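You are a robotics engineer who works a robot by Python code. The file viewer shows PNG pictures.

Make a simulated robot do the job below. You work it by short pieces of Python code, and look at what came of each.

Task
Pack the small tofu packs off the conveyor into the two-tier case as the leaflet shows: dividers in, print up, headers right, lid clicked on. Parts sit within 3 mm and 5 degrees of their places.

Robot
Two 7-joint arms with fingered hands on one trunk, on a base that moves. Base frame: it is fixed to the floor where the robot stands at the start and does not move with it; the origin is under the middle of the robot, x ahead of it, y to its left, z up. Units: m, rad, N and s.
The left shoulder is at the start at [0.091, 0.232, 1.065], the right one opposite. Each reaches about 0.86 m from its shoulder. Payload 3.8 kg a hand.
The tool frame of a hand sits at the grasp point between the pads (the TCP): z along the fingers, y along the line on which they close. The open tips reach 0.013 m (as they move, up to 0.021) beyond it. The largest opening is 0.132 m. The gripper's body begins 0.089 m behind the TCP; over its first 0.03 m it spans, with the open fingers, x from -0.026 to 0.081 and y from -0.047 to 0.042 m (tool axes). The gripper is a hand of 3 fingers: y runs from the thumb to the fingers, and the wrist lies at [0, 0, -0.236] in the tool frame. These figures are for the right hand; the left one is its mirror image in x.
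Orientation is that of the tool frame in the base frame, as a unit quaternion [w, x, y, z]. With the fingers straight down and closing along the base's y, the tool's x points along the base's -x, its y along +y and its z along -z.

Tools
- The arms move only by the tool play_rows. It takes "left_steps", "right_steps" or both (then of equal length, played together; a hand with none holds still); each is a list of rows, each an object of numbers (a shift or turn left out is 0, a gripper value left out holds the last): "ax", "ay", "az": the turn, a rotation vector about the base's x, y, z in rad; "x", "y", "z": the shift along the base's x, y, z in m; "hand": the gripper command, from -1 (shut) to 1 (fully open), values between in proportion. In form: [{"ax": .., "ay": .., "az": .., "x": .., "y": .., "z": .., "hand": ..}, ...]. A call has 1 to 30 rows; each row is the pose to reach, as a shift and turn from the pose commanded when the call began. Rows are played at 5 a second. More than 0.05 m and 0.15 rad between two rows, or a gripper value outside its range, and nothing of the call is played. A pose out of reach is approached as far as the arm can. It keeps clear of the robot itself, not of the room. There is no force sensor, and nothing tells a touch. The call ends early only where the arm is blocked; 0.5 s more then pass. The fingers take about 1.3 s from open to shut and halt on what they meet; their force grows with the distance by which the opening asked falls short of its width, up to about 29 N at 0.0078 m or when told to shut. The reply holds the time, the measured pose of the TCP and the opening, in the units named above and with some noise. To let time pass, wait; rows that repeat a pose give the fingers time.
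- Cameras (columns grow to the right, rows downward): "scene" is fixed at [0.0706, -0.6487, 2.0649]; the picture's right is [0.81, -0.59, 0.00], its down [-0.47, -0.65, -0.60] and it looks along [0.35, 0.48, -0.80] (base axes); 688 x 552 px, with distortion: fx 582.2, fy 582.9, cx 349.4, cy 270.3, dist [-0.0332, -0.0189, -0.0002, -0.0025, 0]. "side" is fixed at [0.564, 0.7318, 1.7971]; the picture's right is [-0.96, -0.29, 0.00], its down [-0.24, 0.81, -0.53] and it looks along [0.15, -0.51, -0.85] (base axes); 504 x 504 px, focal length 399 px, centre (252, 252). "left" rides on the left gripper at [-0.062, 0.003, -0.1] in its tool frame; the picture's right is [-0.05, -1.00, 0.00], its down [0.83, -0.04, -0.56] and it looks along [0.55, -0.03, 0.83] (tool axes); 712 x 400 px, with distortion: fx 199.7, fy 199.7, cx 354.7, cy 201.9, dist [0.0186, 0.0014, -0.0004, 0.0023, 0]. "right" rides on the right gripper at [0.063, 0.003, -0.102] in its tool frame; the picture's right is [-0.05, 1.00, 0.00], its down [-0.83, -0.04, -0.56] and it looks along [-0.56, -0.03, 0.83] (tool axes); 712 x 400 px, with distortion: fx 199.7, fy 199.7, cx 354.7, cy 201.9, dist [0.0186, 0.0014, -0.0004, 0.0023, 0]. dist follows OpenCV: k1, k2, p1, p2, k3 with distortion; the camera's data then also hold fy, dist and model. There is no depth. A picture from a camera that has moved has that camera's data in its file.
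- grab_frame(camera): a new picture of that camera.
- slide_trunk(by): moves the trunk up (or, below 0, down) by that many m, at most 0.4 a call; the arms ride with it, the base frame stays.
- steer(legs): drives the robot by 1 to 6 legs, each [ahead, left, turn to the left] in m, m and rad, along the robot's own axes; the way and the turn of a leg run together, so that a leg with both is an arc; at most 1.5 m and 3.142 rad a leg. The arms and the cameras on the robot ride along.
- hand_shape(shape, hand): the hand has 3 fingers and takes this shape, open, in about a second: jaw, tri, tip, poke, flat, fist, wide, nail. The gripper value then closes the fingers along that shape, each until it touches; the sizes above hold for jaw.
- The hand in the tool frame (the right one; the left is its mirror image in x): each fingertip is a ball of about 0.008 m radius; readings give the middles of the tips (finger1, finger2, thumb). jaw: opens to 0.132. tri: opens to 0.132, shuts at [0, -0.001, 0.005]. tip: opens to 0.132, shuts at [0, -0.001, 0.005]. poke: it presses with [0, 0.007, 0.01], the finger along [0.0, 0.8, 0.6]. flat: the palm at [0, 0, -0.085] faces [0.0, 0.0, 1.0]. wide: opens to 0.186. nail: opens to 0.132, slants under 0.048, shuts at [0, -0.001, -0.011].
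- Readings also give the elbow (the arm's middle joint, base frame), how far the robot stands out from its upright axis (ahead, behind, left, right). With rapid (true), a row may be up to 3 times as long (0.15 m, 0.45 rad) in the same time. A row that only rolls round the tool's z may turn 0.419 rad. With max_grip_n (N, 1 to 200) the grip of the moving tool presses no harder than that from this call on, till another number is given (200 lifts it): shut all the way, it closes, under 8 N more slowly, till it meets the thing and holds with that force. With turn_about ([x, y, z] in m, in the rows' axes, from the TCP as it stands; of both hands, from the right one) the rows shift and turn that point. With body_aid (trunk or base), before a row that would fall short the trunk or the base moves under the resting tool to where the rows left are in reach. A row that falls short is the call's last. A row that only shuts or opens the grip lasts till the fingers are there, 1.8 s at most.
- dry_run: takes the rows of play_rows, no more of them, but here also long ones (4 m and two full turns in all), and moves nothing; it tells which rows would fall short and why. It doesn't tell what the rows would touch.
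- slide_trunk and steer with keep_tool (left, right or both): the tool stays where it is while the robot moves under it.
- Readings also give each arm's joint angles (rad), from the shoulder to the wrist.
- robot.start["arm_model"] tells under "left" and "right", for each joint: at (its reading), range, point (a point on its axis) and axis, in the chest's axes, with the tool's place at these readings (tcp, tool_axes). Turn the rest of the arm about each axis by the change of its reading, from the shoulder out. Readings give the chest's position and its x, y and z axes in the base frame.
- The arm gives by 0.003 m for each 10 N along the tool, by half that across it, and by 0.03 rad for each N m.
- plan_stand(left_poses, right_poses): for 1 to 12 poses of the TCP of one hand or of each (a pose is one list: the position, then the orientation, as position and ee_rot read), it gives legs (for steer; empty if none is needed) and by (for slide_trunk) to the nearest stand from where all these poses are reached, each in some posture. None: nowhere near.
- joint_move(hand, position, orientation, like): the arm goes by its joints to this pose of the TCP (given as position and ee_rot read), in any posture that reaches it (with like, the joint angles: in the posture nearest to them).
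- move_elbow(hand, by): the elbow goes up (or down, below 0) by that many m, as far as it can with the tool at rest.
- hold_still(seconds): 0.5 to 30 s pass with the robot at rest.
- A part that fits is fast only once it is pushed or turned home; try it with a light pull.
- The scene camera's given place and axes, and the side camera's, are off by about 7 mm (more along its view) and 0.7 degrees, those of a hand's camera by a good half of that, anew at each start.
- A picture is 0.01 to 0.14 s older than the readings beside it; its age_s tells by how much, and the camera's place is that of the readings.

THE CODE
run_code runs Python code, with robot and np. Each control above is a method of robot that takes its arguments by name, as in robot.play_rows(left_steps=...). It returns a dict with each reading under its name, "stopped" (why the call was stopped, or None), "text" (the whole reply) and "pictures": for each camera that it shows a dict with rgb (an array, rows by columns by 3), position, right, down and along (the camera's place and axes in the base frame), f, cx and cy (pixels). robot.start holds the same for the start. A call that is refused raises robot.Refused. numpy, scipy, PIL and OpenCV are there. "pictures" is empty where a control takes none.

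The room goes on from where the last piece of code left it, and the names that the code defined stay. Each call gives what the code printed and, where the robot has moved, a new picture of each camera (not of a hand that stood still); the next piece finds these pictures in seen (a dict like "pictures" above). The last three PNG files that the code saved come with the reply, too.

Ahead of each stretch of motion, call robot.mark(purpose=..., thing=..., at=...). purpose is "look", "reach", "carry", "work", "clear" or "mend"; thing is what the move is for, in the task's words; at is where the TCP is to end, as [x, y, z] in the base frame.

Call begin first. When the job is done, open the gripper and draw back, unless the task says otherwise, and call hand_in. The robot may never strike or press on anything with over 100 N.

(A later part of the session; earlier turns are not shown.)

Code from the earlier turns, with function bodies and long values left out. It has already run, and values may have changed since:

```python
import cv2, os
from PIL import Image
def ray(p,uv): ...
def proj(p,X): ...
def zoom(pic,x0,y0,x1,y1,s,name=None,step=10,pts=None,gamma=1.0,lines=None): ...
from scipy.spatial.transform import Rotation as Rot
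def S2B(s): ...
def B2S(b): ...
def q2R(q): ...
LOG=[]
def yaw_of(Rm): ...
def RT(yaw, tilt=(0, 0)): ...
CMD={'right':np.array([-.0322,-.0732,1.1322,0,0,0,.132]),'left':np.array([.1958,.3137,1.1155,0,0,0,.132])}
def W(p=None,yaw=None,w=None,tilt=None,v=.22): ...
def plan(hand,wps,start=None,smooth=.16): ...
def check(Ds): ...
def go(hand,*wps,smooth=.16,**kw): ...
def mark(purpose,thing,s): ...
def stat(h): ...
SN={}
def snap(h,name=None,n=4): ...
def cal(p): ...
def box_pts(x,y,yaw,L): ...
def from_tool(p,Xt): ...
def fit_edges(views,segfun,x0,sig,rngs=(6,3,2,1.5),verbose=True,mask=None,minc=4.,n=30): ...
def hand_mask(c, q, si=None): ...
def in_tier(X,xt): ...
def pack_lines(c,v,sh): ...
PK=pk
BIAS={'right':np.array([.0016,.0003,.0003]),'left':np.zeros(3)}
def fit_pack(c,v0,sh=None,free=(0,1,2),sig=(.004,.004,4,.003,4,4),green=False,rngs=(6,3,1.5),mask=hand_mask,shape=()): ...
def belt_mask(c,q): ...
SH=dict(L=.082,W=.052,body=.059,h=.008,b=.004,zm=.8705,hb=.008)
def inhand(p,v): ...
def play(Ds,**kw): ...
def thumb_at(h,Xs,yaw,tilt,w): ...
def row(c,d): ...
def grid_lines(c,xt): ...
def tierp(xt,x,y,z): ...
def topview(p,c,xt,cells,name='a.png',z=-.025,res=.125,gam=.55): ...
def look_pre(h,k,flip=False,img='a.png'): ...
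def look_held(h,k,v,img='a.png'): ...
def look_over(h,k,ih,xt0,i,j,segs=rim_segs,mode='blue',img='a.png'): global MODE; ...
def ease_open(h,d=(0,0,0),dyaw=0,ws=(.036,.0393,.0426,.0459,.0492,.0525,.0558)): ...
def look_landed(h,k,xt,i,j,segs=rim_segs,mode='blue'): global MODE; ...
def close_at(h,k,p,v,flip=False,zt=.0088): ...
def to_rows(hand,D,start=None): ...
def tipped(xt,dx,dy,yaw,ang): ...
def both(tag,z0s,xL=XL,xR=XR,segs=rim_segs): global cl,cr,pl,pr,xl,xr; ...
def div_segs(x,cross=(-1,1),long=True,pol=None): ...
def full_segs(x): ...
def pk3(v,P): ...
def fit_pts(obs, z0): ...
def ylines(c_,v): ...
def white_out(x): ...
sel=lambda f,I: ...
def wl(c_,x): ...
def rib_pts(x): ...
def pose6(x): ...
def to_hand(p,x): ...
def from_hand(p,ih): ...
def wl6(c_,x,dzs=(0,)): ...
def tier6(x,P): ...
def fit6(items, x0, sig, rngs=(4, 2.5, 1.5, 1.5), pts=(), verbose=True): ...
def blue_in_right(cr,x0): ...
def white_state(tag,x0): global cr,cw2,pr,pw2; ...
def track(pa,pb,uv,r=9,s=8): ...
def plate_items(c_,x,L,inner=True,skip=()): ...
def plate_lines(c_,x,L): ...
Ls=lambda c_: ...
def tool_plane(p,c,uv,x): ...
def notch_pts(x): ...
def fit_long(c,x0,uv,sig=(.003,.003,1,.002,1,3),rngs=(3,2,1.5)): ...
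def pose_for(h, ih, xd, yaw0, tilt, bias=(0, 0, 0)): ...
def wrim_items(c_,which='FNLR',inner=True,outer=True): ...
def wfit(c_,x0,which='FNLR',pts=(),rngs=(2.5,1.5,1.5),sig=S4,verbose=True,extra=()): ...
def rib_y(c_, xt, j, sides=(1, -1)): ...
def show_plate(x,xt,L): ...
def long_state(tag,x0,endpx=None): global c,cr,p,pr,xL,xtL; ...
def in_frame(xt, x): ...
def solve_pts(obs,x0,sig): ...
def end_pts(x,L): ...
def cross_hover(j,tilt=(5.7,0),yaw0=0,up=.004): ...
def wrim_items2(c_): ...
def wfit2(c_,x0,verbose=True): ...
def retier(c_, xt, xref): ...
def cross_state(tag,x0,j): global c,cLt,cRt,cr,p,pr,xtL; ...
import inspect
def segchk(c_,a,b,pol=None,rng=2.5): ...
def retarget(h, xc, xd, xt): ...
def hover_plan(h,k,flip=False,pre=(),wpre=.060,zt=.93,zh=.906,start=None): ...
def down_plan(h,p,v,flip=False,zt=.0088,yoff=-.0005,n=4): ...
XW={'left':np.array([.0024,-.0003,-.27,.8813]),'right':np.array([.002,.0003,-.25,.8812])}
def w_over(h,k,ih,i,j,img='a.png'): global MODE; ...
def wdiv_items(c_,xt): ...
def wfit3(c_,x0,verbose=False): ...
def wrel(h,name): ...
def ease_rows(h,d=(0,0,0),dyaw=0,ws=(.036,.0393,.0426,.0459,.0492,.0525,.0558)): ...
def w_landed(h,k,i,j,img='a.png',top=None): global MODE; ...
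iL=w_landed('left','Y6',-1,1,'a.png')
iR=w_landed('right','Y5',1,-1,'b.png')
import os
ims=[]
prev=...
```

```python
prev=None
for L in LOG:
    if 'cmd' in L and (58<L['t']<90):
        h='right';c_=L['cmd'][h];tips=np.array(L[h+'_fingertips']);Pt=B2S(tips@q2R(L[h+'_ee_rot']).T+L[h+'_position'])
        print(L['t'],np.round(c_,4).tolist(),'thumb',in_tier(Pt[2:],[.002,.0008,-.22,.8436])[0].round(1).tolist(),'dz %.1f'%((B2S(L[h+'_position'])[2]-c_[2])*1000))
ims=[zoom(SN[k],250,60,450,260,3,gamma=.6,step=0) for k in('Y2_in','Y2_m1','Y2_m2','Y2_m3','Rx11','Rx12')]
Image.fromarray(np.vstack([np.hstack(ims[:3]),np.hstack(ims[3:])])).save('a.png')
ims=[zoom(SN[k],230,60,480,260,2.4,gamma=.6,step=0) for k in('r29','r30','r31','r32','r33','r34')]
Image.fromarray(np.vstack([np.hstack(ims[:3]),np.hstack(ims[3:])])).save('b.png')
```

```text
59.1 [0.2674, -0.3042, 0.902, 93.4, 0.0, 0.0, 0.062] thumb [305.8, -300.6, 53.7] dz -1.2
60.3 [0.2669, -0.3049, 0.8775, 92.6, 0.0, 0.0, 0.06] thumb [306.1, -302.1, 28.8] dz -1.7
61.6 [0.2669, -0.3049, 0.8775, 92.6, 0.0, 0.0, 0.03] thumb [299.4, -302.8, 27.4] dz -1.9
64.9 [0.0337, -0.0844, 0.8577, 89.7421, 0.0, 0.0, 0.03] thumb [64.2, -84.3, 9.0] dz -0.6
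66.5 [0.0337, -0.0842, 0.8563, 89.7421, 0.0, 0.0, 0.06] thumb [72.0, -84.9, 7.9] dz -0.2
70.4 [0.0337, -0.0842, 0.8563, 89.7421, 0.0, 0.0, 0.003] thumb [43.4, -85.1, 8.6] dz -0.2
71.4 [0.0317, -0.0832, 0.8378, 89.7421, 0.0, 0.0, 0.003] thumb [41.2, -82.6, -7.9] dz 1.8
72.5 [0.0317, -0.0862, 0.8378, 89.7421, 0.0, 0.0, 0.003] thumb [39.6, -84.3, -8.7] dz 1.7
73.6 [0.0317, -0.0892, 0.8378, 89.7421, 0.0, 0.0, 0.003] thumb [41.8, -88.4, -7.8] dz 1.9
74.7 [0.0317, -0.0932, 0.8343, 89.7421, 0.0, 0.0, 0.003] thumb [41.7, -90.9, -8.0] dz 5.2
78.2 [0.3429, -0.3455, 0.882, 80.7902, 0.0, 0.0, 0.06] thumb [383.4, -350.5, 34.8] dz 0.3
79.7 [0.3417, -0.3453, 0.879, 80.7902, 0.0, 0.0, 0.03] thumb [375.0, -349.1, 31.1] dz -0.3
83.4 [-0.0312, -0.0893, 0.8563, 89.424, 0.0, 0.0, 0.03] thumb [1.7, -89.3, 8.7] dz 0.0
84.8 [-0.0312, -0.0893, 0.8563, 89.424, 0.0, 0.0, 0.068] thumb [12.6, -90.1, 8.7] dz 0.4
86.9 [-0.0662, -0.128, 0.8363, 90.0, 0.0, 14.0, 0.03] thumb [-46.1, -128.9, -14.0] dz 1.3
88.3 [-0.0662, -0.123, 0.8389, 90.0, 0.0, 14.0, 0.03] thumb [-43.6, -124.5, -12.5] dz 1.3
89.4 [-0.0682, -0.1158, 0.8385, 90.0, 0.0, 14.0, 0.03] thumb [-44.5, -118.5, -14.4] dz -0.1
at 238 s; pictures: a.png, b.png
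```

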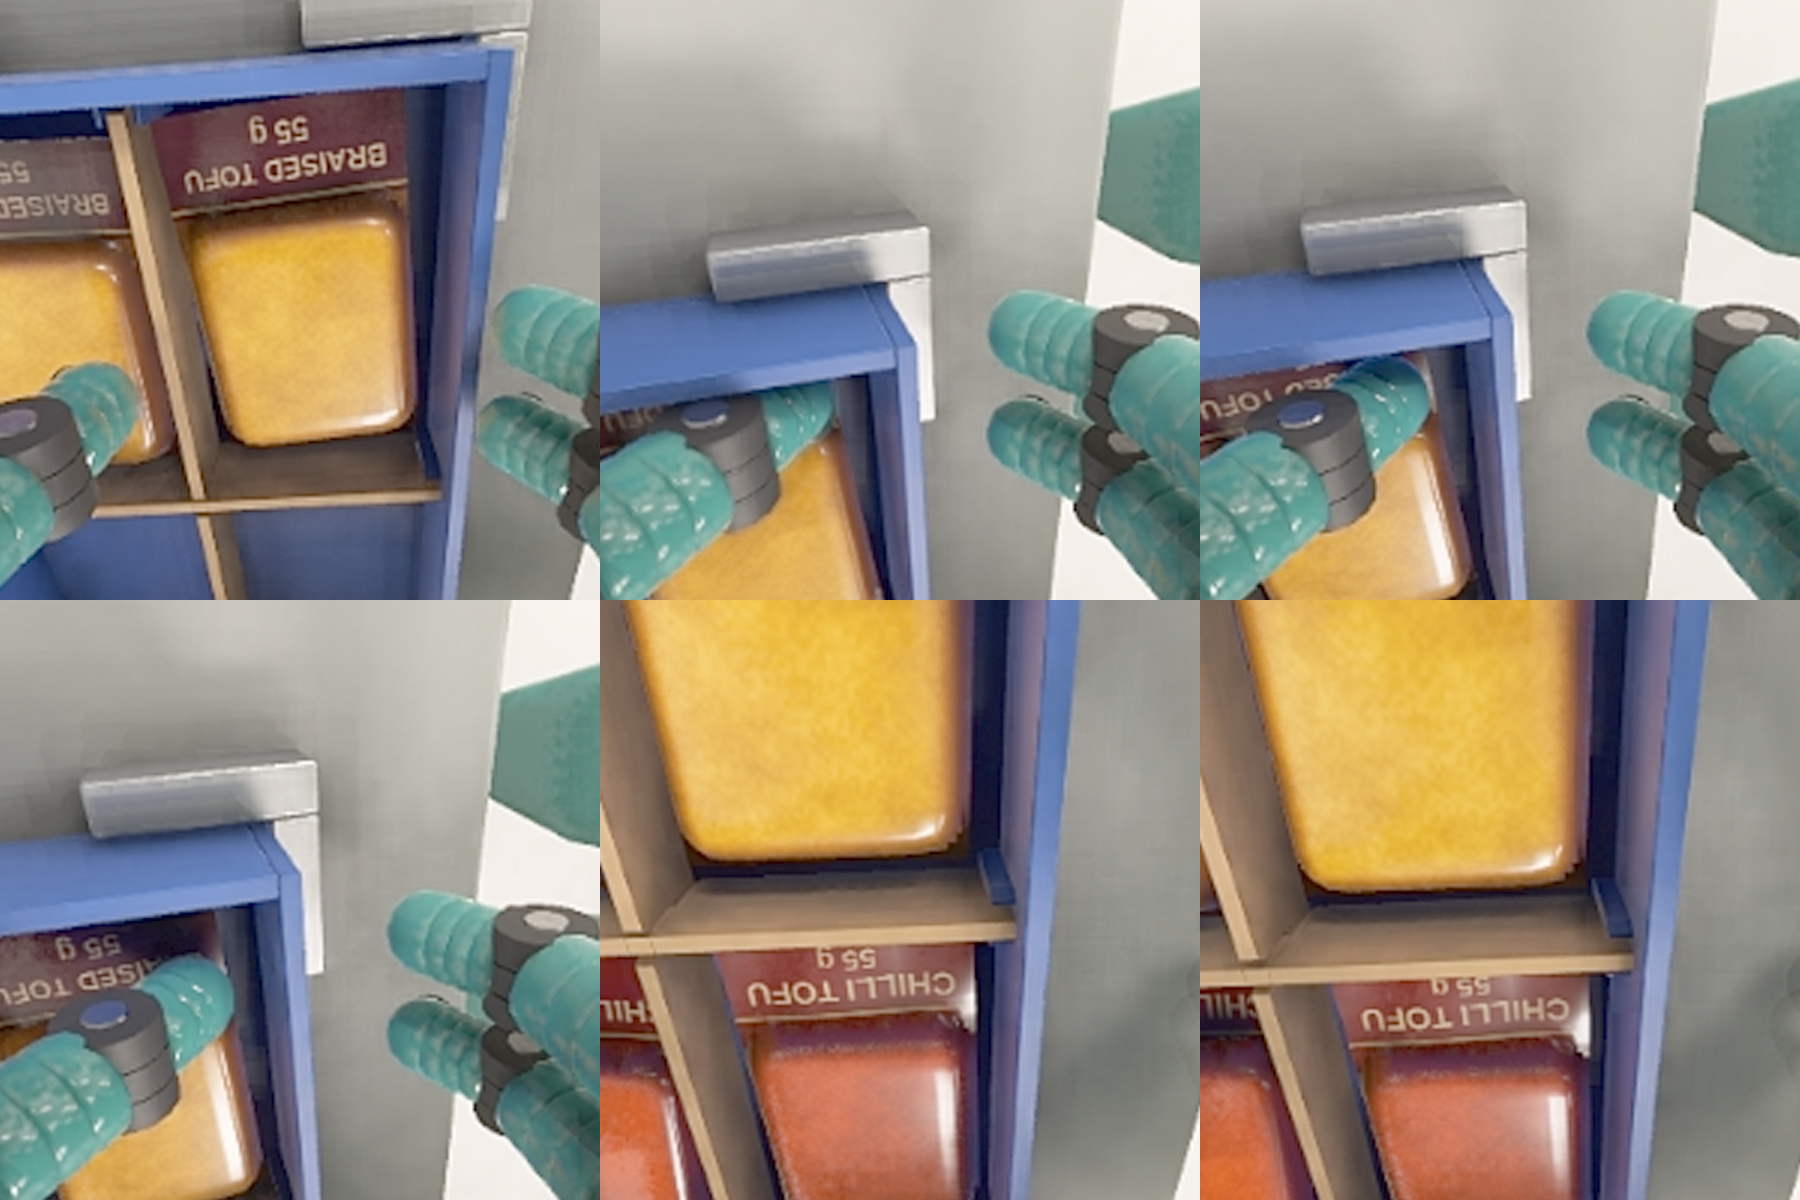

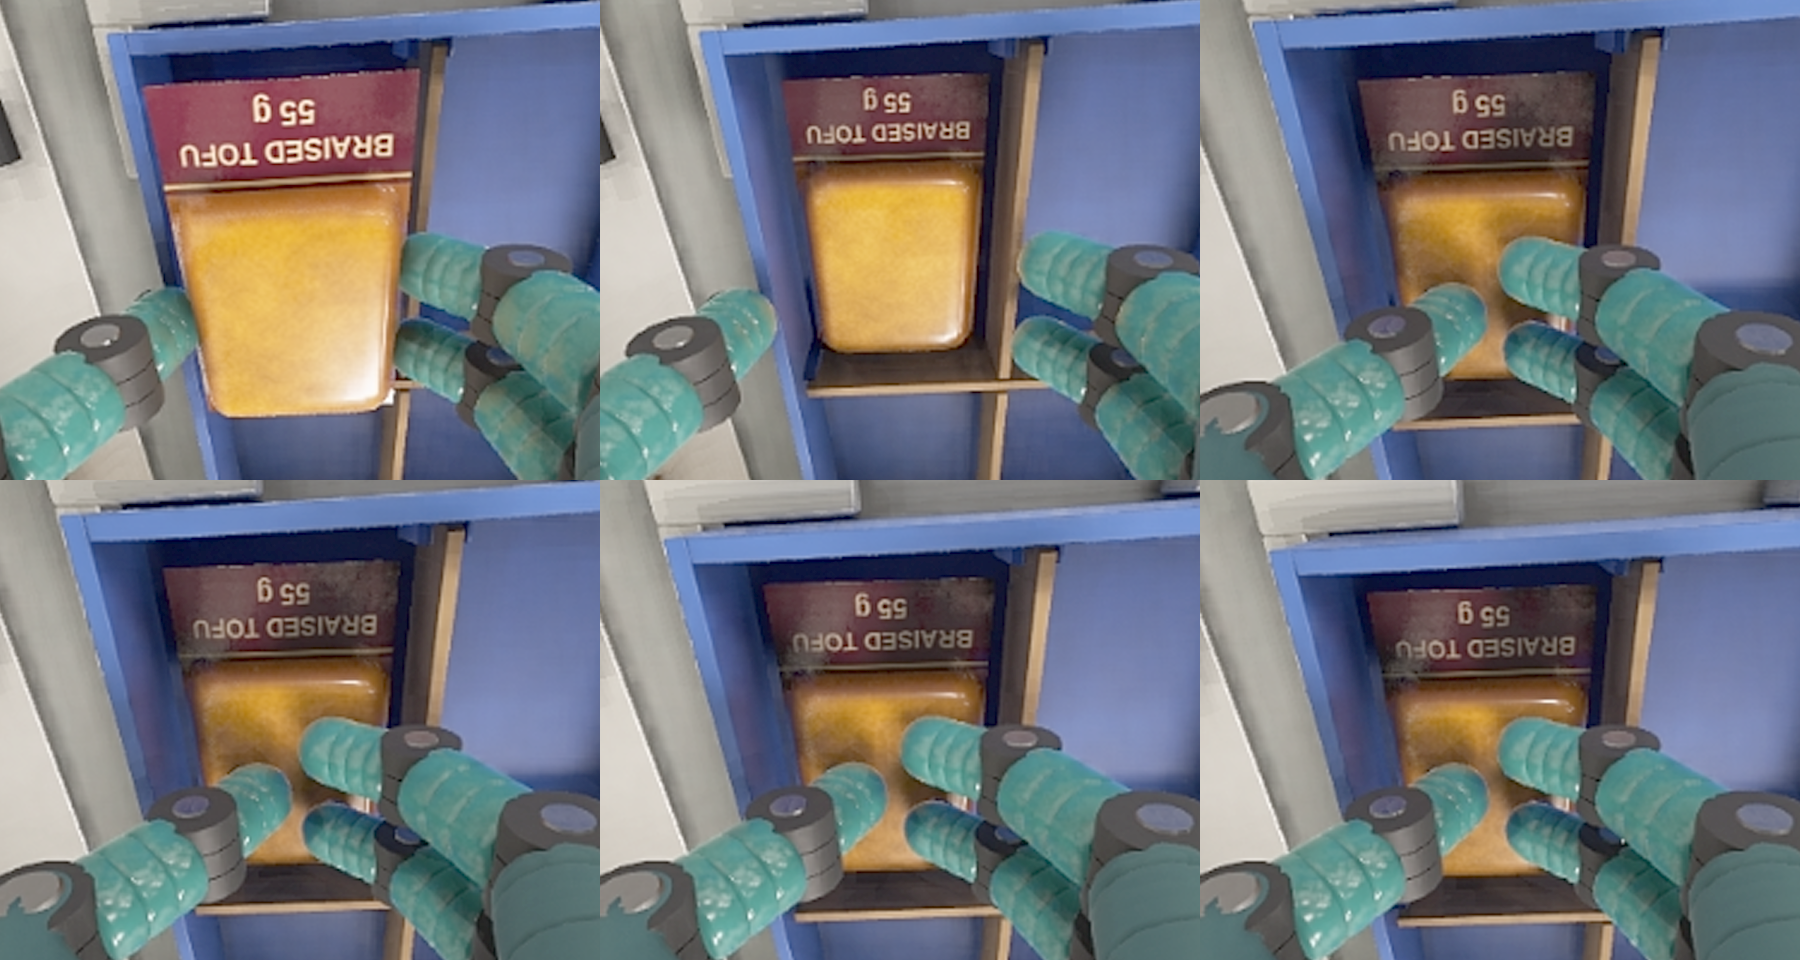

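```python
from scipy.optimize import minimize
GX,GY=np.meshgrid(np.arange(24.5,-24.6,-.35),np.arange(-39,-19.4,.35));GP=np.c_[GX.ravel(),GY.ravel(),np.zeros(GX.size)]
def hsample(c,v):
    X=pk3(v,GP);uv=proj(c,S2B(X)).reshape(GX.shape+(2,)).astype(np.float32);return cv2.remap(c['rgb'].astype(np.float32),uv[...,0],uv[...,1],cv2.INTER_CUBIC),X
def hfeat(im,m=None):
    g=np.log(im[...,1].clip(0)*.6+im[...,0].clip(0)*.4+8);m=np.ones_like(g) if m is None else m.astype(np.float32)
    return cv2.GaussianBlur(g,(0,0),1.)-cv2.GaussianBlur(g*m,(0,0),6)/(cv2.GaussianBlur(m,(0,0),6)+1e-3)
def occl(c,X,xt):
    C=in_tier([B2S(c['position'])],xt)[0];P=in_tier(X,xt);ok=np.ones(len(P),bool)
    for ax,pos,top in[(0,s*1.5,-7.2) for s in(-1,1)]+[(0,s*63.5,.5) for s in(-1,1)]+[(1,y+s*1.5,-7.2) for y in(-47.5,47.5) for s in(-1,1)]+[(1,s*141,.5) for s in(-1,1)]:
        t=(pos-P[:,ax])/(C[ax]-P[:,ax]+1e-9);ok&=~((t>0)&(t<1)&(P[:,2]+t*(C[2]-P[:,2])<top+.8))
    return ok.reshape(GX.shape)
TM={}
def hfit(c,xt,i,j,kind='Y',z=-.0248,z0=(0,0,0),span=(5,6,8),verbose=True):
    def V(u): 
        xy=box_pts(xt[0],xt[1],xt[2],[[i*.0325+u[0]*1e-3,j*.095+u[1]*1e-3,0]])[0];return np.array([xy[0],xy[1],xt[2]+u[2],xt[3]+z,0,0])
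    def cost(u):
        im,X=hsample(c,V(u));m=occl(c,X,xt)
        teal=(im[...,2]>im[...,0]+8)&(im[...,1]>im[...,0]+14);m&=~cv2.dilate(teal.astype(np.uint8),np.ones((9,9),np.uint8)).astype(bool)
        if m.mean()<.15:return 1.
        a=hfeat(im,m)[m];b=TM[kind][m];a=a-a.mean();b=b-b.mean();return 1-a@b/np.sqrt((a@a)*(b@b)+1e-9)
    G=[np.array(z0)+[x,y,a] for x in np.arange(-span[0],span[0]+.1,1) for y in np.arange(-span[1],span[1]+.1,1) for a in np.arange(-span[2],span[2]+.1,2.)]
    u=G[int(np.argmin([cost(g) for g in G]))];so=minimize(cost,u,method='Nelder-Mead',options=dict(xatol=.02,fatol=1e-4,initial_simplex=u+np.vstack([np.zeros(3),np.eye(3)*.6])))
    if verbose:print('   cell',(i,j),'x %.1f y %.1f yaw %.1f'%tuple(so.x),'ncc %.2f'%(1-so.fun))
    return so.x,V(so.x)
Ts=[]
for k in('Y6_pre','Y5_pre'):
    c=cal(SN[k]);v,n,e=fit_pack(c,np.r_[PK[k[:2]][:3],.8708],mask=belt_mask,free=range(4),sig=(.004,.004,4,.001));Ts.append(hsample(c,np.r_[v,0,0])[0])
TM['Y']=(hfeat(Ts[0])+hfeat(Ts[1]))/2
Image.fromarray(cv2.resize(np.vstack(Ts).clip(0,255).astype(np.uint8),None,fx=5,fy=5)).save('a.png')
import time;t0=time.time()
uY6,vY6=hfit(iL[1],iL[2],-1,1,z0=(0,2,2),span=(3,3,4));uY5,vY5=hfit(iR[1],iR[2],1,-1,z0=(0,2,-4),span=(3,3,4));print(time.time()-t0)
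zoom(SN['c2_overR'],60,130,330,330,4,'b.png');
```

```text
cell (-1, 1) x -0.7 y 3.1 yaw 4.5 ncc 0.93
   cell (1, -1) x -0.3 y 2.8 yaw -6.3 ncc 0.91
3.950200319290161
at 238 s; pictures: a.png, b.png
```

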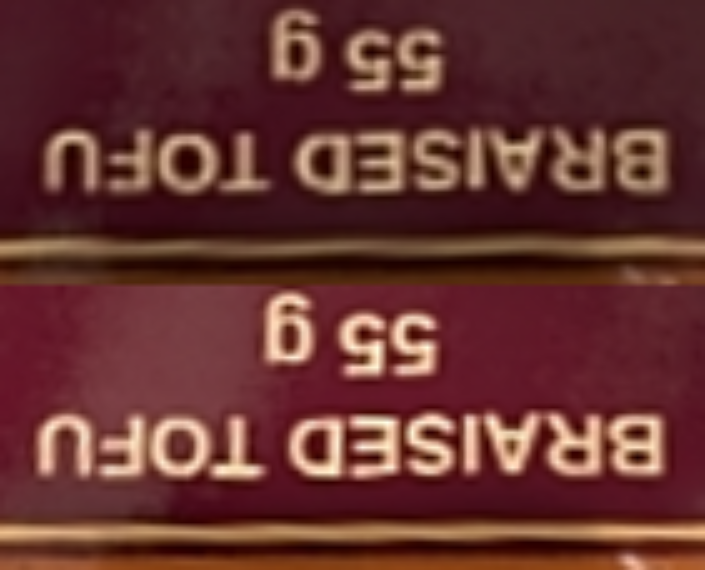

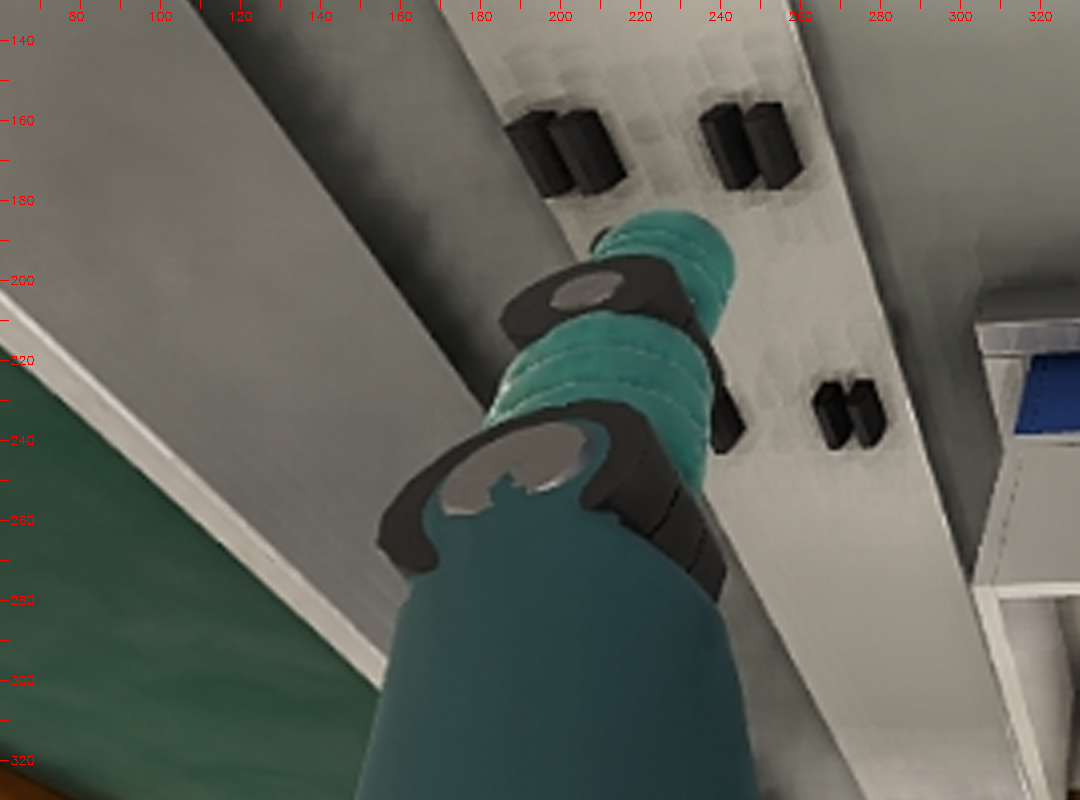

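```python
p=SN['c2_overR'];c=cal(p);pt,Rt=p['tool']
for uv,xx in(((206,202),.009),((188,246),.0105),((209,190),.004)):
    o=Rt.T@(c['position']-pt);d=Rt.T@ray(c,[uv])[0];print(uv,((o+d*(xx-o[0])/d[0])*1000).round(1))
def cellp(xt,i,j,u,px,py,z):
    a=np.radians(u[2]);return tierp(xt,i*32.5+u[0]+px*np.cos(a)-py*np.sin(a),j*95+u[1]+px*np.sin(a)+py*np.cos(a),z)
def dry(h,A):
    D=plan(h,[W(A[:3],A[3],A[6],A[4:6])]);I=np.unique(np.linspace(0,len(D)-1,min(len(D),30)).round().astype(int))
    t=robot.dry_run(**{h+'_steps':to_rows(h,D[I])})['text'];print(h,np.round(A,4),'SHORT '+t[:260] if 'short' in t else 'ok')
for tl in(0,8):
    dry('left',np.r_[thumb_at('left',cellp(XW['left'],-1,1,uY6,14,29,-9),-90,(0,tl),.132),-90,0,tl,.132])
    dry('left',np.r_[thumb_at('left',cellp(XW['left'],1,-1,uY5,-14,29,-9),-90,(0,tl),.132),-90,0,tl,.132])
for tl in(5,0,-8):
    for py in(29,-10,-33):dry('right',np.r_[thumb_at('right',cellp(XW['right'],1,-1,uY5,-14 if py>-30 else 0,py,-9 if py>-30 else -21),90,(0,tl),.132),90,0,tl,.132])
```

```text
(206, 202) [  9.  -70.9 -16.4]
(188, 246) [ 10.5 -56.7 -47.8]
(209, 190) [  4.  -85.    5.2]
left [  0.056    0.1279   0.8763 -90.       0.       0.       0.132 ] ok
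left [  0.0981  -0.0622   0.8763 -90.       0.       0.       0.132 ] SHORT left hand would fall short: row 6, 7, 8 (row 6: the arm would meet the other arm; short by 0.031 m and 0.0 rad; the last pose is in reach with the trunk moved by -0.25 m; with body_aid the robot looks for a place from which the rows are in reach)
left fingerti
left [  0.0558   0.1279   0.8659 -90.       0.       8.       0.132 ] ok
left [  0.0979  -0.0622   0.8659 -90.       0.       8.       0.132 ] ok
right [-0.0507 -0.0616  0.8827 90.      0.      5.      0.132 ] ok
right [-0.0551 -0.1004  0.8827 90.      0.      5.      0.132 ] ok
right [-0.0438 -0.1248  0.8707 90.      0.      5.      0.132 ] ok
right [-0.0513 -0.0616  0.8762 90.      0.      0.      0.132 ] ok
right [-0.0557 -0.1004  0.8762 90.      0.      0.      0.132 ] SHORT right hand would fall short: row 5, 6 (row 5: joint 4, 6 at its end (1 is at the shoulder); short by 0.013 m and 0.0 rad; the last pose is in reach with the trunk moved by -0.1 m; with body_aid the robot looks for a place from which the rows are in reach)
righ
right [-0.0444 -0.1248  0.8642 90.      0.      0.      0.132 ] SHORT right hand would fall short: row 5, 6 (row 5: joint 4, 6 at its end (1 is at the shoulder); short by 0.018 m and 0.0 rad; another posture of the arm reaches the last pose; with body_aid the robot looks for a place from which the rows are in reach)
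right finger
right [-0.0511 -0.0616  0.8658 90.      0.     -8.      0.132 ] SHORT right hand would fall short: row 5, 6 (row 5: joint 4, 6 at its end (1 is at the shoulder); short by 0.014 m and 0.017 rad; the last pose is in reach with the trunk moved by -0.1 m; with body_aid the robot looks for a place from which the rows are in reach)
ri
right [-0.0556 -0.1004  0.8658 90.      0.     -8.      0.132 ] SHORT right hand would fall short: row 4, 5, 6 (row 4: joint 4, 6 at its end (1 is at the shoulder); short by 0.017 m and 0.035 rad; the last pose is in reach with the trunk moved by 0.1 m; with body_aid the robot looks for a place from which the rows are in reach)

right [-0.0443 -0.1248  0.8538 90.      0.     -8.      0.132 ] SHORT right hand would fall short: row 4, 5, 6 (row 4: joint 4, 6 at its end (1 is at the shoulder); short by 0.02 m and 0.035 rad; the last pose is in reach with the trunk moved by -0.1 m; with body_aid the robot looks for a place from which the rows are in reach)
at 238 s; pictures: scene, side
```

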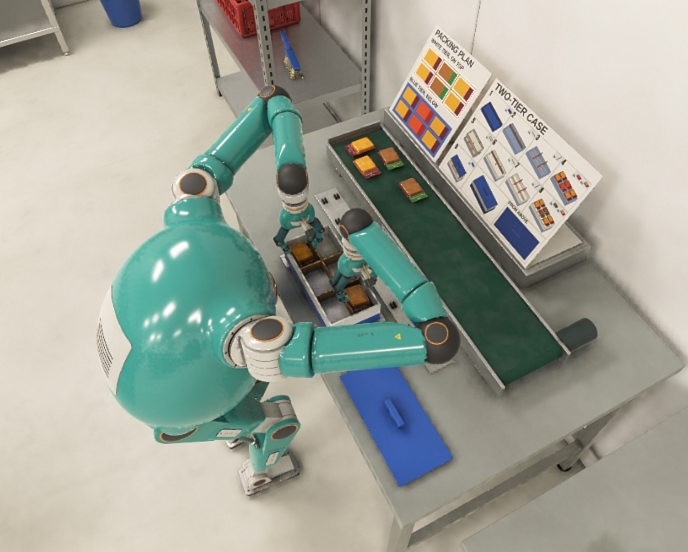

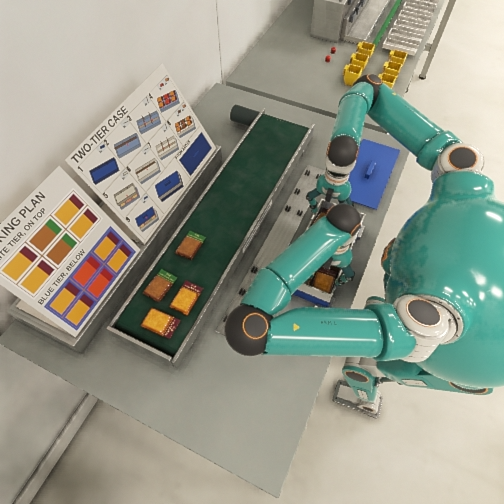

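```python
B=cellp(XW['left'],-1,1,uY6,14,28,-9.3);tp=thumb_at('left',B,-90,(0,0),.132);c0=CMD['left'].copy()
mark('mend','yellow tofu pack',tp)
go('left',W([c0[0]+.004,c0[1],.905],v=.1,w=.062),W([tp[0],tp[1],.903],yaw=-90,w=.132),W(tp+[0,0,.005],v=.08),W(tp,v=.025));stat('left')
def m_look(h,i,j,u0,kind='Y',img='a.png',span=(2,2,2),tag=None):
    p=snap(h,tag);c=cal(p);xt=wfit3(c,XW[h]);print('   tier',xt,'thumb',in_tier(from_tool(p,[[0,-.075,.004]]),xt)[0].round(1))
    u,v=hfit(c,xt,i,j,kind,z0=u0,span=span);q=proj(c,S2B(tierp(xt,i*32.5,j*95,-20)[None]))[0]
    zoom(p,q[0]-110,q[1]-100,q[0]+110,q[1]+100,4.5,img,gamma=.65,lines=pack_lines(c,v,SH)+grid_lines(c,xt));return u,xt,p,c
uA=m_look('left',-1,1,uY6,tag='Y6_m1')[0]
```

```text
t 240.0 left cmd [  0.0561   0.1269   0.876  -90.       0.       0.       0.132 ] err mm [-0.8  0.9  0.1] deg [ 0.31  0.19 -0.08] w 0.1321 
  tips [[-0.0119, 0.0743, 0.0054], [0.0123, 0.0741, 0.0048], [0.0, -0.0761, 0.0047]] q [1.953, 1.161, -1.134, 2.279, -1.386, 1.623, -1.567] chest z 1.0497
snap Y6_m1 read [-0.8  0.9  0.1] [ 0.31  0.19 -0.08] cam [-1.2  0.8 -1.2] [ 0.24  0.18 -0.08]
   tier [ 0.0026  0.0006 -0.2513  0.8811] thumb [-23.1 127.2  -9.5]
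   cell (-1, 1) x -0.9 y 3.0 yaw 4.4 ncc 0.89
at 240 s; pictures: scene, left, side, a.png
```

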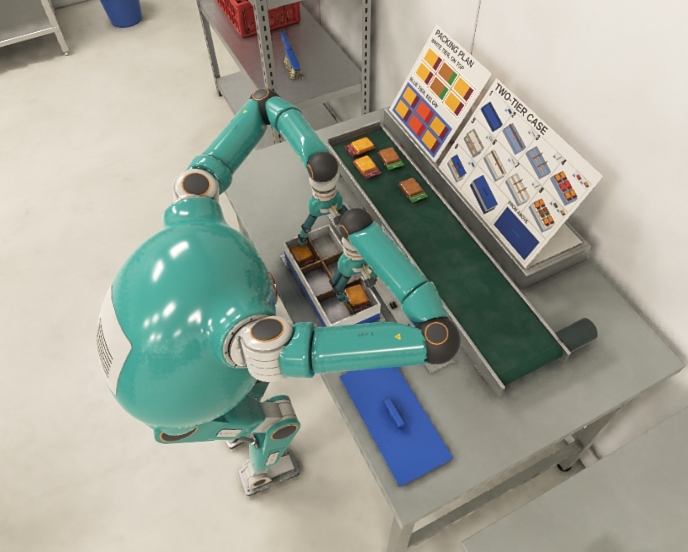

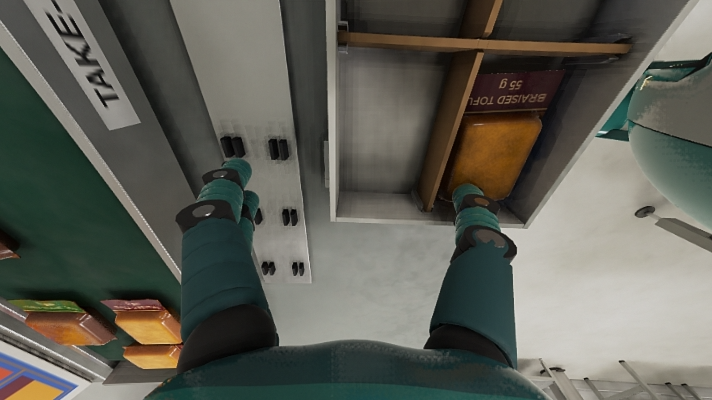

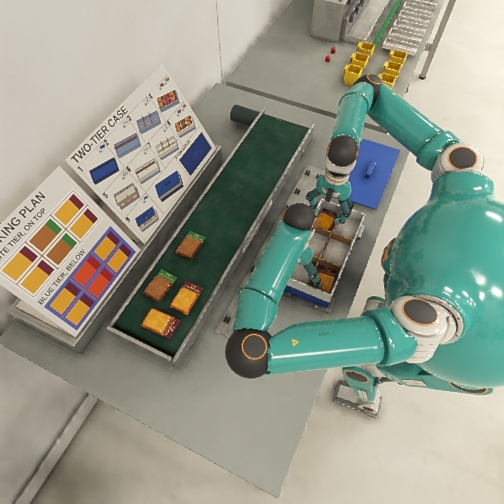

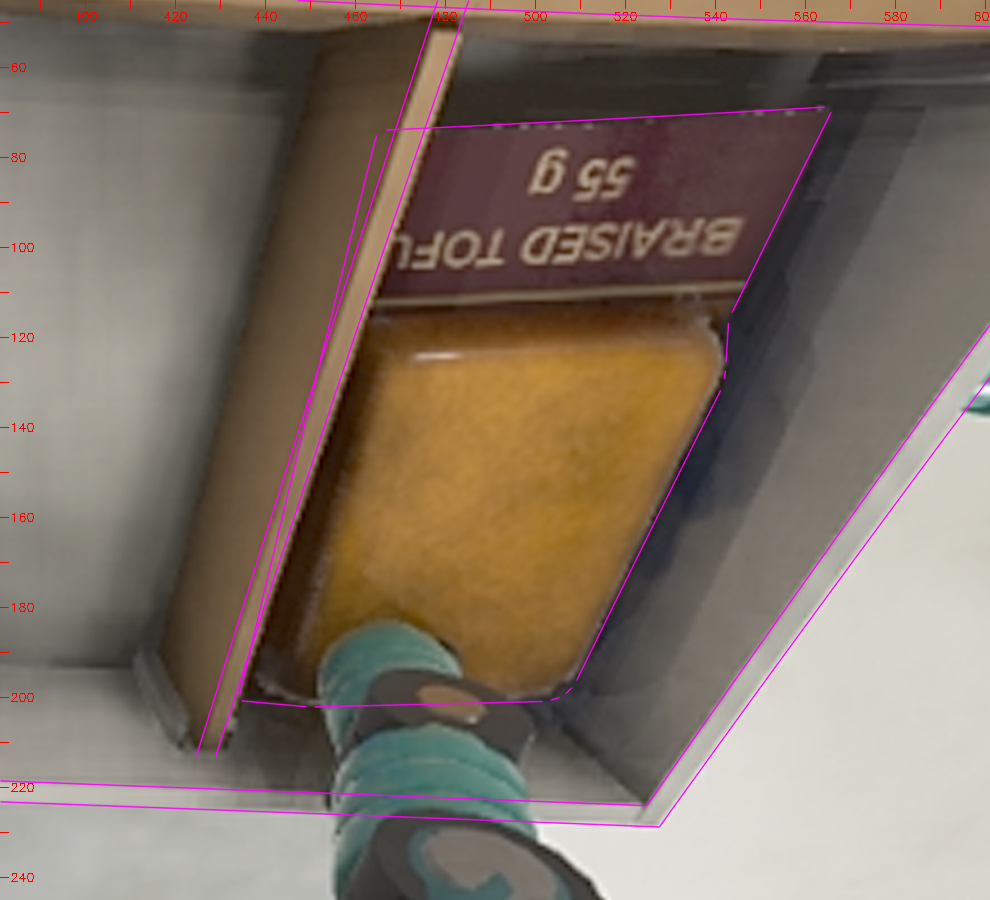

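```python
c0=CMD['left'].copy()
play({'left':np.array([row(c0,d) for d in([.3,-.4,-.6],[1.1,-1.5,-.6],[1.8,-2.5,-.6],[2.4,-3.3,-.6])])});stat('left')
uA=m_look('left',-1,1,(0,1.5,3),span=(3,3,2),tag='Y6_m2')[0]
```

```text
t 241.2 left cmd [  0.0585   0.1236   0.8754 -90.       0.       0.       0.132 ] err mm [-0.1 -0.8 -1. ] deg [ 0.31  0.19 -0.08] w 0.1314 
  tips [[-0.0119, 0.0743, 0.0054], [0.0123, 0.0741, 0.0048], [0.0004, -0.0752, 0.0046]] q [1.957, 1.145, -1.138, 2.264, -1.389, 1.627, -1.567] chest z 1.0497
snap Y6_m2 read [-0.1 -0.8 -1. ] [ 0.31  0.19 -0.08] cam [-1.8 -0.7  1. ] [ 0.28  0.21 -0.  ]
   tier [ 0.0028 -0.0002 -0.1499  0.8809] thumb [-20.6 123.1  -9.2]
   cell (-1, 1) x 0.8 y -0.4 yaw 3.0 ncc 0.89
at 241 s; pictures: scene, left, side, a.png
```

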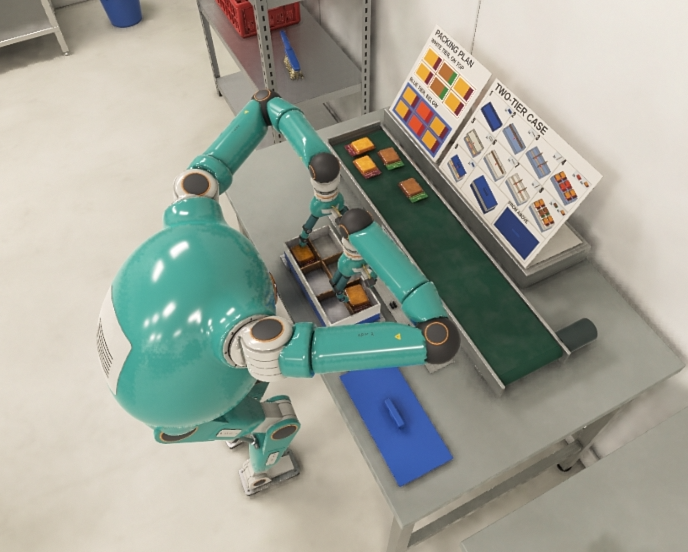

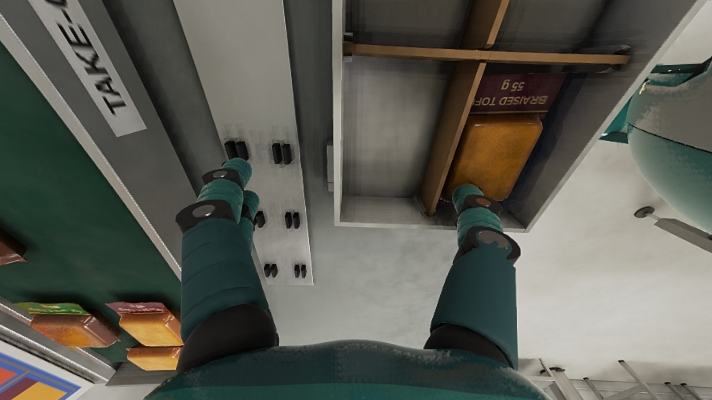

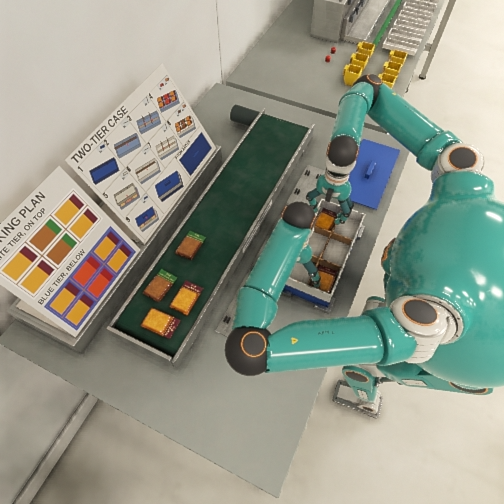

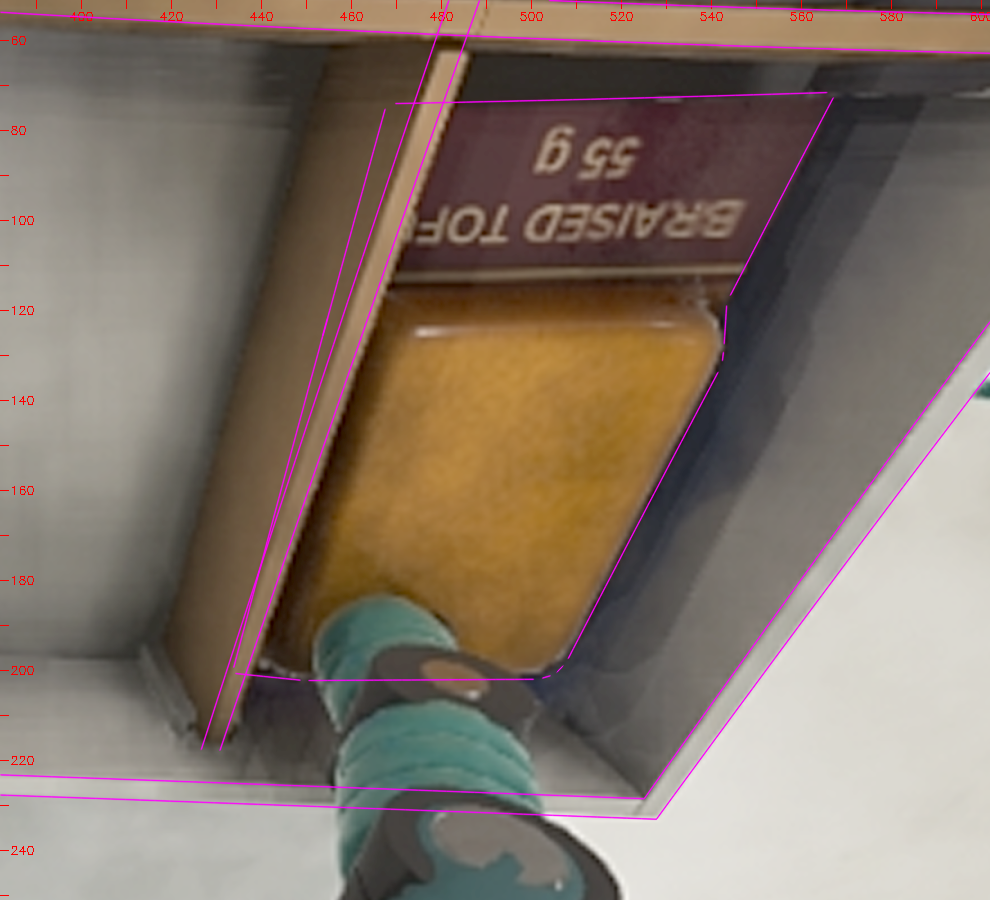

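```python
OFF=.0089
cl=CMD['left'].copy();c0=CMD['right'].copy()
DL,gl=hover_plan('left','Y7',pre=[W([cl[0],cl[1],.898],v=.07),W([cl[0]+.02,cl[1]+.02,.915],w=.12)],wpre=.060)
B=cellp(XW['right'],1,-1,uY5,-13,6,-9.8);tp=thumb_at('right',B,90,(0,8),.132)-BIAS['right']
DR=plan('right',[W([c0[0]-.004,c0[1],.906],v=.1,w=.062),W([tp[0],tp[1],.912],yaw=90,w=.132,tilt=(0,8)),W(tp+[0,0,.005],v=.08),W(tp,v=.025)])
print(tp,len(DL),len(DR));check({'left':DL,'right':DR});dry('right',np.r_[tp+[-.005,-.003,0],90,0,8,.132])
mark('mend','yellow tofu pack',tp)
play({'left':DL,'right':DR});stat('left');stat('right')
uB=m_look('right',1,-1,uY5,tag='Y5_m1')[0]
pL,cL,vL=look_pre('left','Y7',img='b.png');print(vL)
```

```text
[-0.0533 -0.0849  0.8854] 12 9
right [-0.0583 -0.0879  0.8854 90.      0.      8.      0.132 ] ok
t 244.1 left cmd [  0.2707   0.3085   0.906  -89.8466   0.       0.       0.06  ] err mm [-0.1  0.9 -1.2] deg [ 0.17 -0.15 -0.24] w 0.0602 
  tips [[-0.0122, 0.0373, 0.0051], [0.0121, 0.0361, 0.0051], [0.0003, -0.04, 0.0037]] q [1.904, 1.244, -1.129, 1.375, -1.496, 1.724, -2.56] chest z 1.0534
t 244.1 right cmd [-0.0533 -0.0849  0.8854 90.      0.      8.      0.132 ] err mm [ 1.6 -0.   0.7] deg [ 0.1  -0.1  -0.12] w 0.1309 
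  tips [[0.012, 0.0738, 0.005], [-0.0124, 0.074, 0.0048], [0.0001, -0.0762, 0.0032]] q [1.953, 0.963, -1.045, 2.447, 1.911, -1.627, -1.19] chest z 1.0534
snap Y5_m1 read [ 1.6 -0.   0.7] [ 0.1  -0.1  -0.12] cam [2.9 1.6 0.7] [ 0.13 -0.12 -0.12]
   tier [ 0.0036  0.0002 -0.2714  0.8828] thumb [ 19.6 -84.3 -10.9]
   cell (1, -1) x 0.9 y 3.1 yaw -6.4 ncc 0.81
snap Y7_pre read [-0.1  0.9 -1.2] [ 0.17 -0.15 -0.24] cam [-0.7  1.2 -0.2] [ 0.25 -0.05 -0.13]
   pack in tool mm [-8.7 -0.7 35.1] yaw diff 0.2 118 0.18
[0.2697 0.301  0.1721 0.8701]
at 244 s; pictures: scene, right, left, side, a.png, b.png
```

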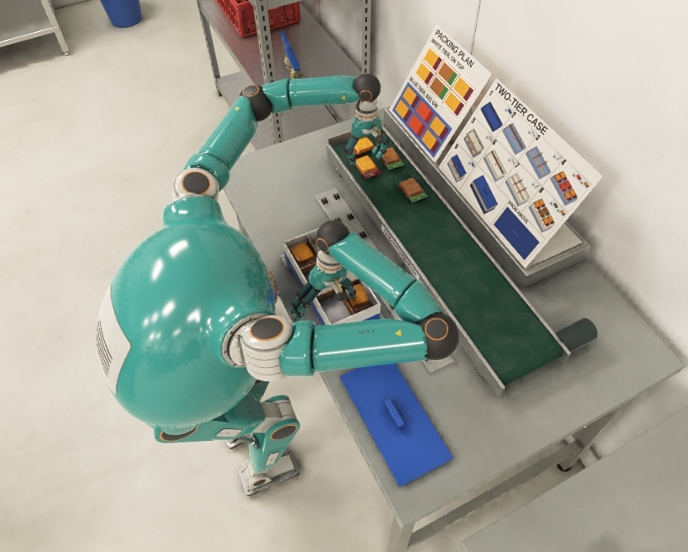

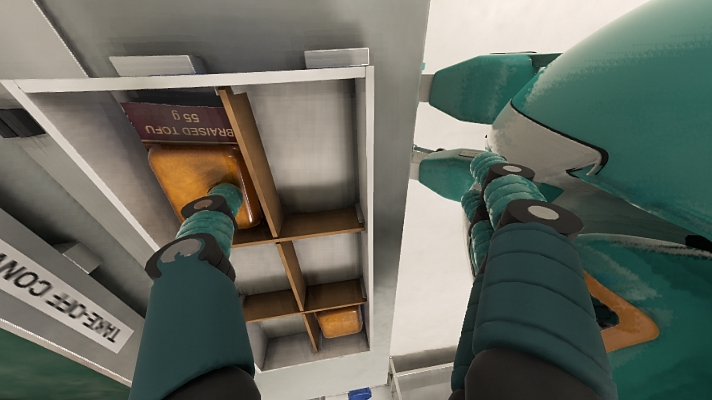

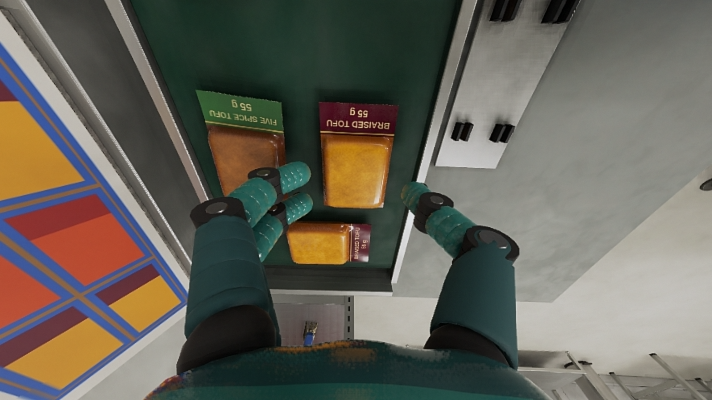

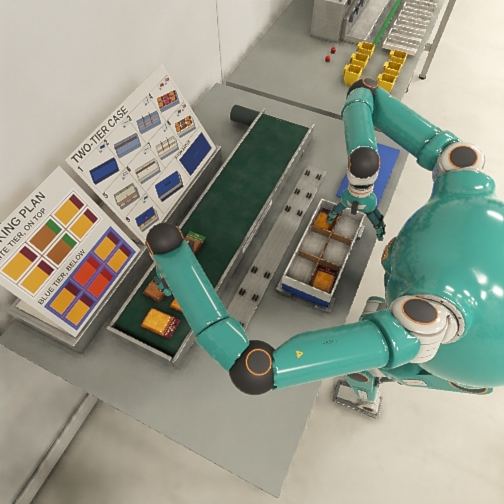

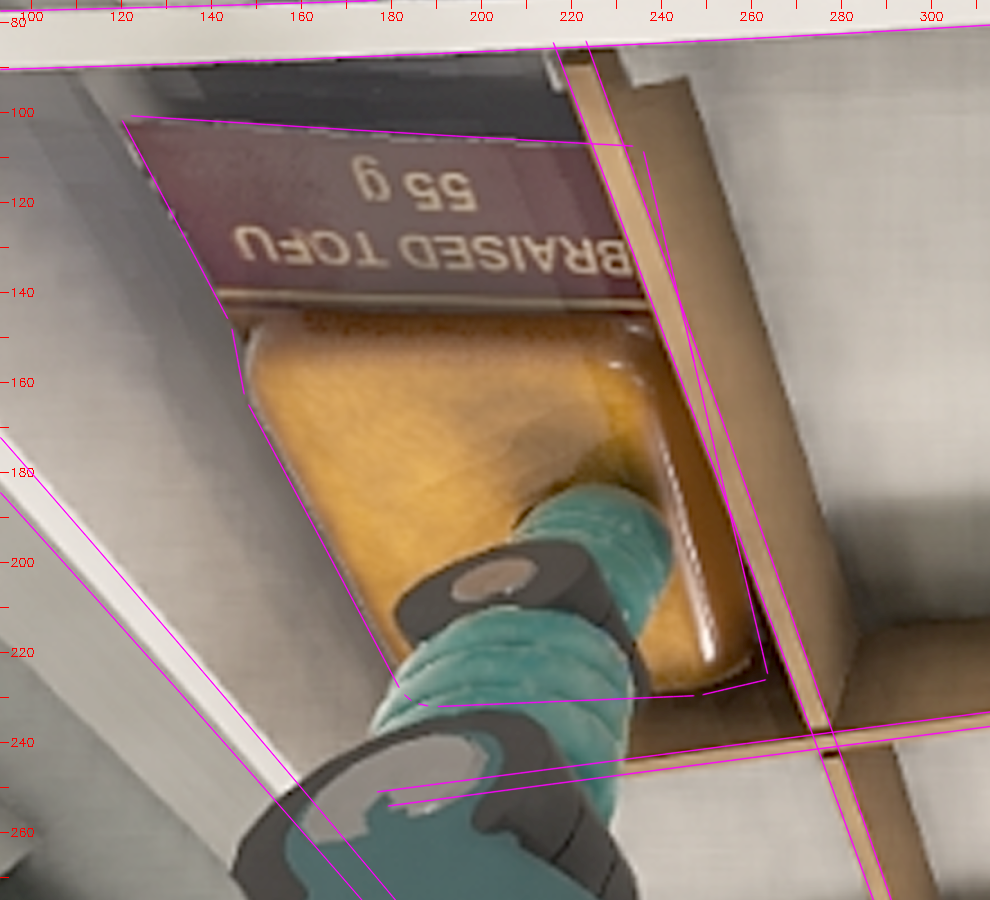

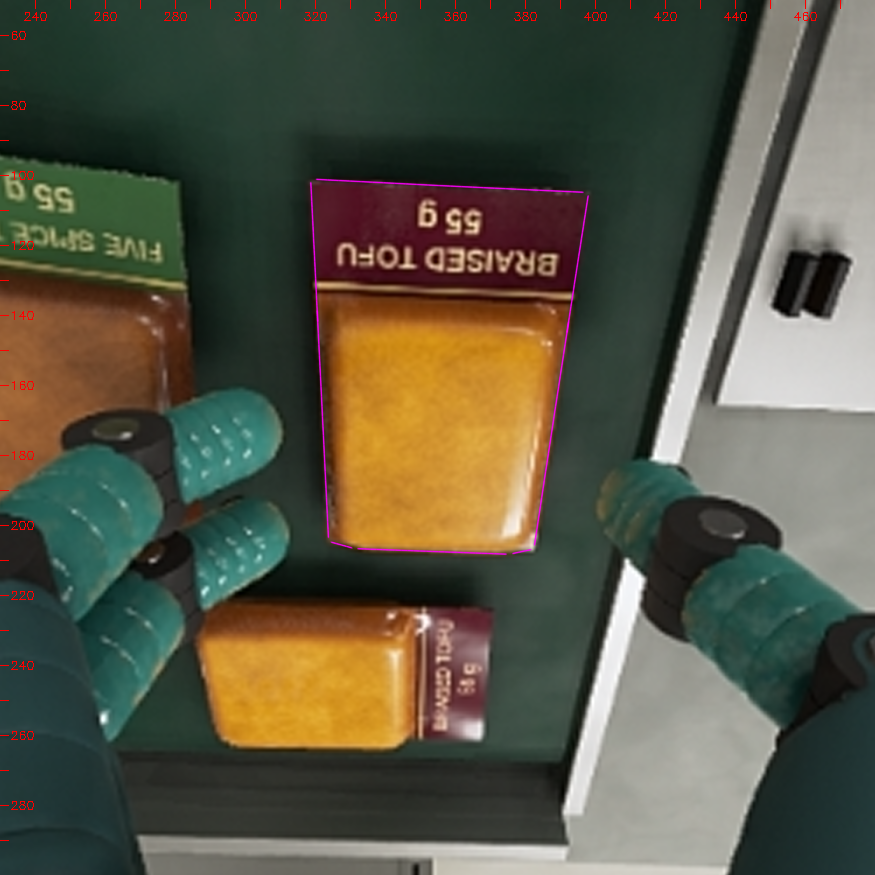

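```python
def down_plan(h,p,v,flip=False,zt=.0096,yoff=-.0005,n=4):
    ih=inhand(p,v);c0=CMD[h].copy();sx=(1 if h=='right' else -1)*(-1 if flip else 1)
    dy=(v[2]+(90 if h=='right' else -90)+180*flip-yaw_of(p['tool'][1])+180)%360-180
    A=c0.copy();A[3]+=dy
    X=c0[:3]+RT(c0[3],c0[4:6])@ih[0]
    A[:3]=X-RT(A[3],A[4:6])@np.array([sx*(OFF-.0004),yoff,zt]);A[2]=np.clip(A[2],.8795,.8812)
    D=np.repeat(A[None],n,0);D[:,2]=c0[2]+(A[2]-c0[2])*np.array([.22,.58,.87,1])[:n];print(h,'to',A.round(4));return D
for k in('B2','Y8'):
    v,n,e=fit_pack(cL,np.r_[PK[k][:3],.8705],mask=belt_mask,free=range(3),sig=(.004,.004,4,.001),green=k[0]=='B');print(k,v,n,e);PK[k]=v
PK['Y7']=vL
c0=CMD['right'].copy()
DR=np.array([row(c0,d) for d in([-.8,-.6,0],[-1.8,-1.4,0],[-2.8,-2.1,0],[-3.7,-2.6,0],[-4.5,-2.8,0])])
play({'left':down_plan('left',pL,vL),'right':DR});stat('left');stat('right')
uB=m_look('right',1,-1,(-1,1,-4),span=(3,3,4),tag='Y5_m2')[0]
pL,cL,vL=look_pre('left','Y7',img='b.png');print(vL)
```

```text
B2 [ 0.3494  0.3005 -4.6082  0.8705] 70 0.14137560466079063
Y8 [  0.2923   0.3885 -88.9216   0.8705] 62 0.09963253149312834
left to [  0.2706   0.3083   0.8805 -89.6466   0.       0.       0.06  ]
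t 245.5 left cmd [  0.2706   0.3083   0.8805 -89.6466   0.       0.       0.06  ] err mm [ 0.7  0.5 -0.1] deg [ 0.16  0.01 -0.03] w 0.0605 
  tips [[-0.0114, 0.0381, 0.0046], [0.0118, 0.0379, 0.0049], [-0.0005, -0.0388, 0.0041]] q [1.857, 1.243, -1.136, 1.4, -1.511, 1.677, -2.541] chest z 1.0534
t 245.5 right cmd [-0.0578 -0.0877  0.8854 90.      0.      8.      0.132 ] err mm [ 1.  -0.6  1.8] deg [ 0.03 -0.19 -0.11] w 0.1321 
  tips [[0.012, 0.0738, 0.005], [-0.0124, 0.074, 0.0048], [0.0003, -0.0745, 0.0039]] q [1.953, 0.972, -1.038, 2.468, 1.92, -1.623, -1.178] chest z 1.0534
snap Y5_m2 read [ 1.  -0.6  1.8] [ 0.03 -0.19 -0.11] cam [ 1.9 -0.3  1.4] [ 0.18 -0.25 -0.07]
   tier [ 0.003  -0.0004 -0.3098  0.8829] thumb [ 14.9 -87.7 -10. ]
   cell (1, -1) x -2.1 y 0.6 yaw -5.9 ncc 0.78
snap Y7_pre read [ 0.7  0.5 -0.1] [ 0.16  0.01 -0.03] cam [0.3 1.1 0.6] [ 0.26 -0.17  0.16]
   pack in tool mm [-7.6  0.1 10.1] yaw diff -0.4 114 0.26
[0.2712 0.3016 0.0477 0.8706]
at 246 s; pictures: scene, right, left, side, a.png, b.png
```

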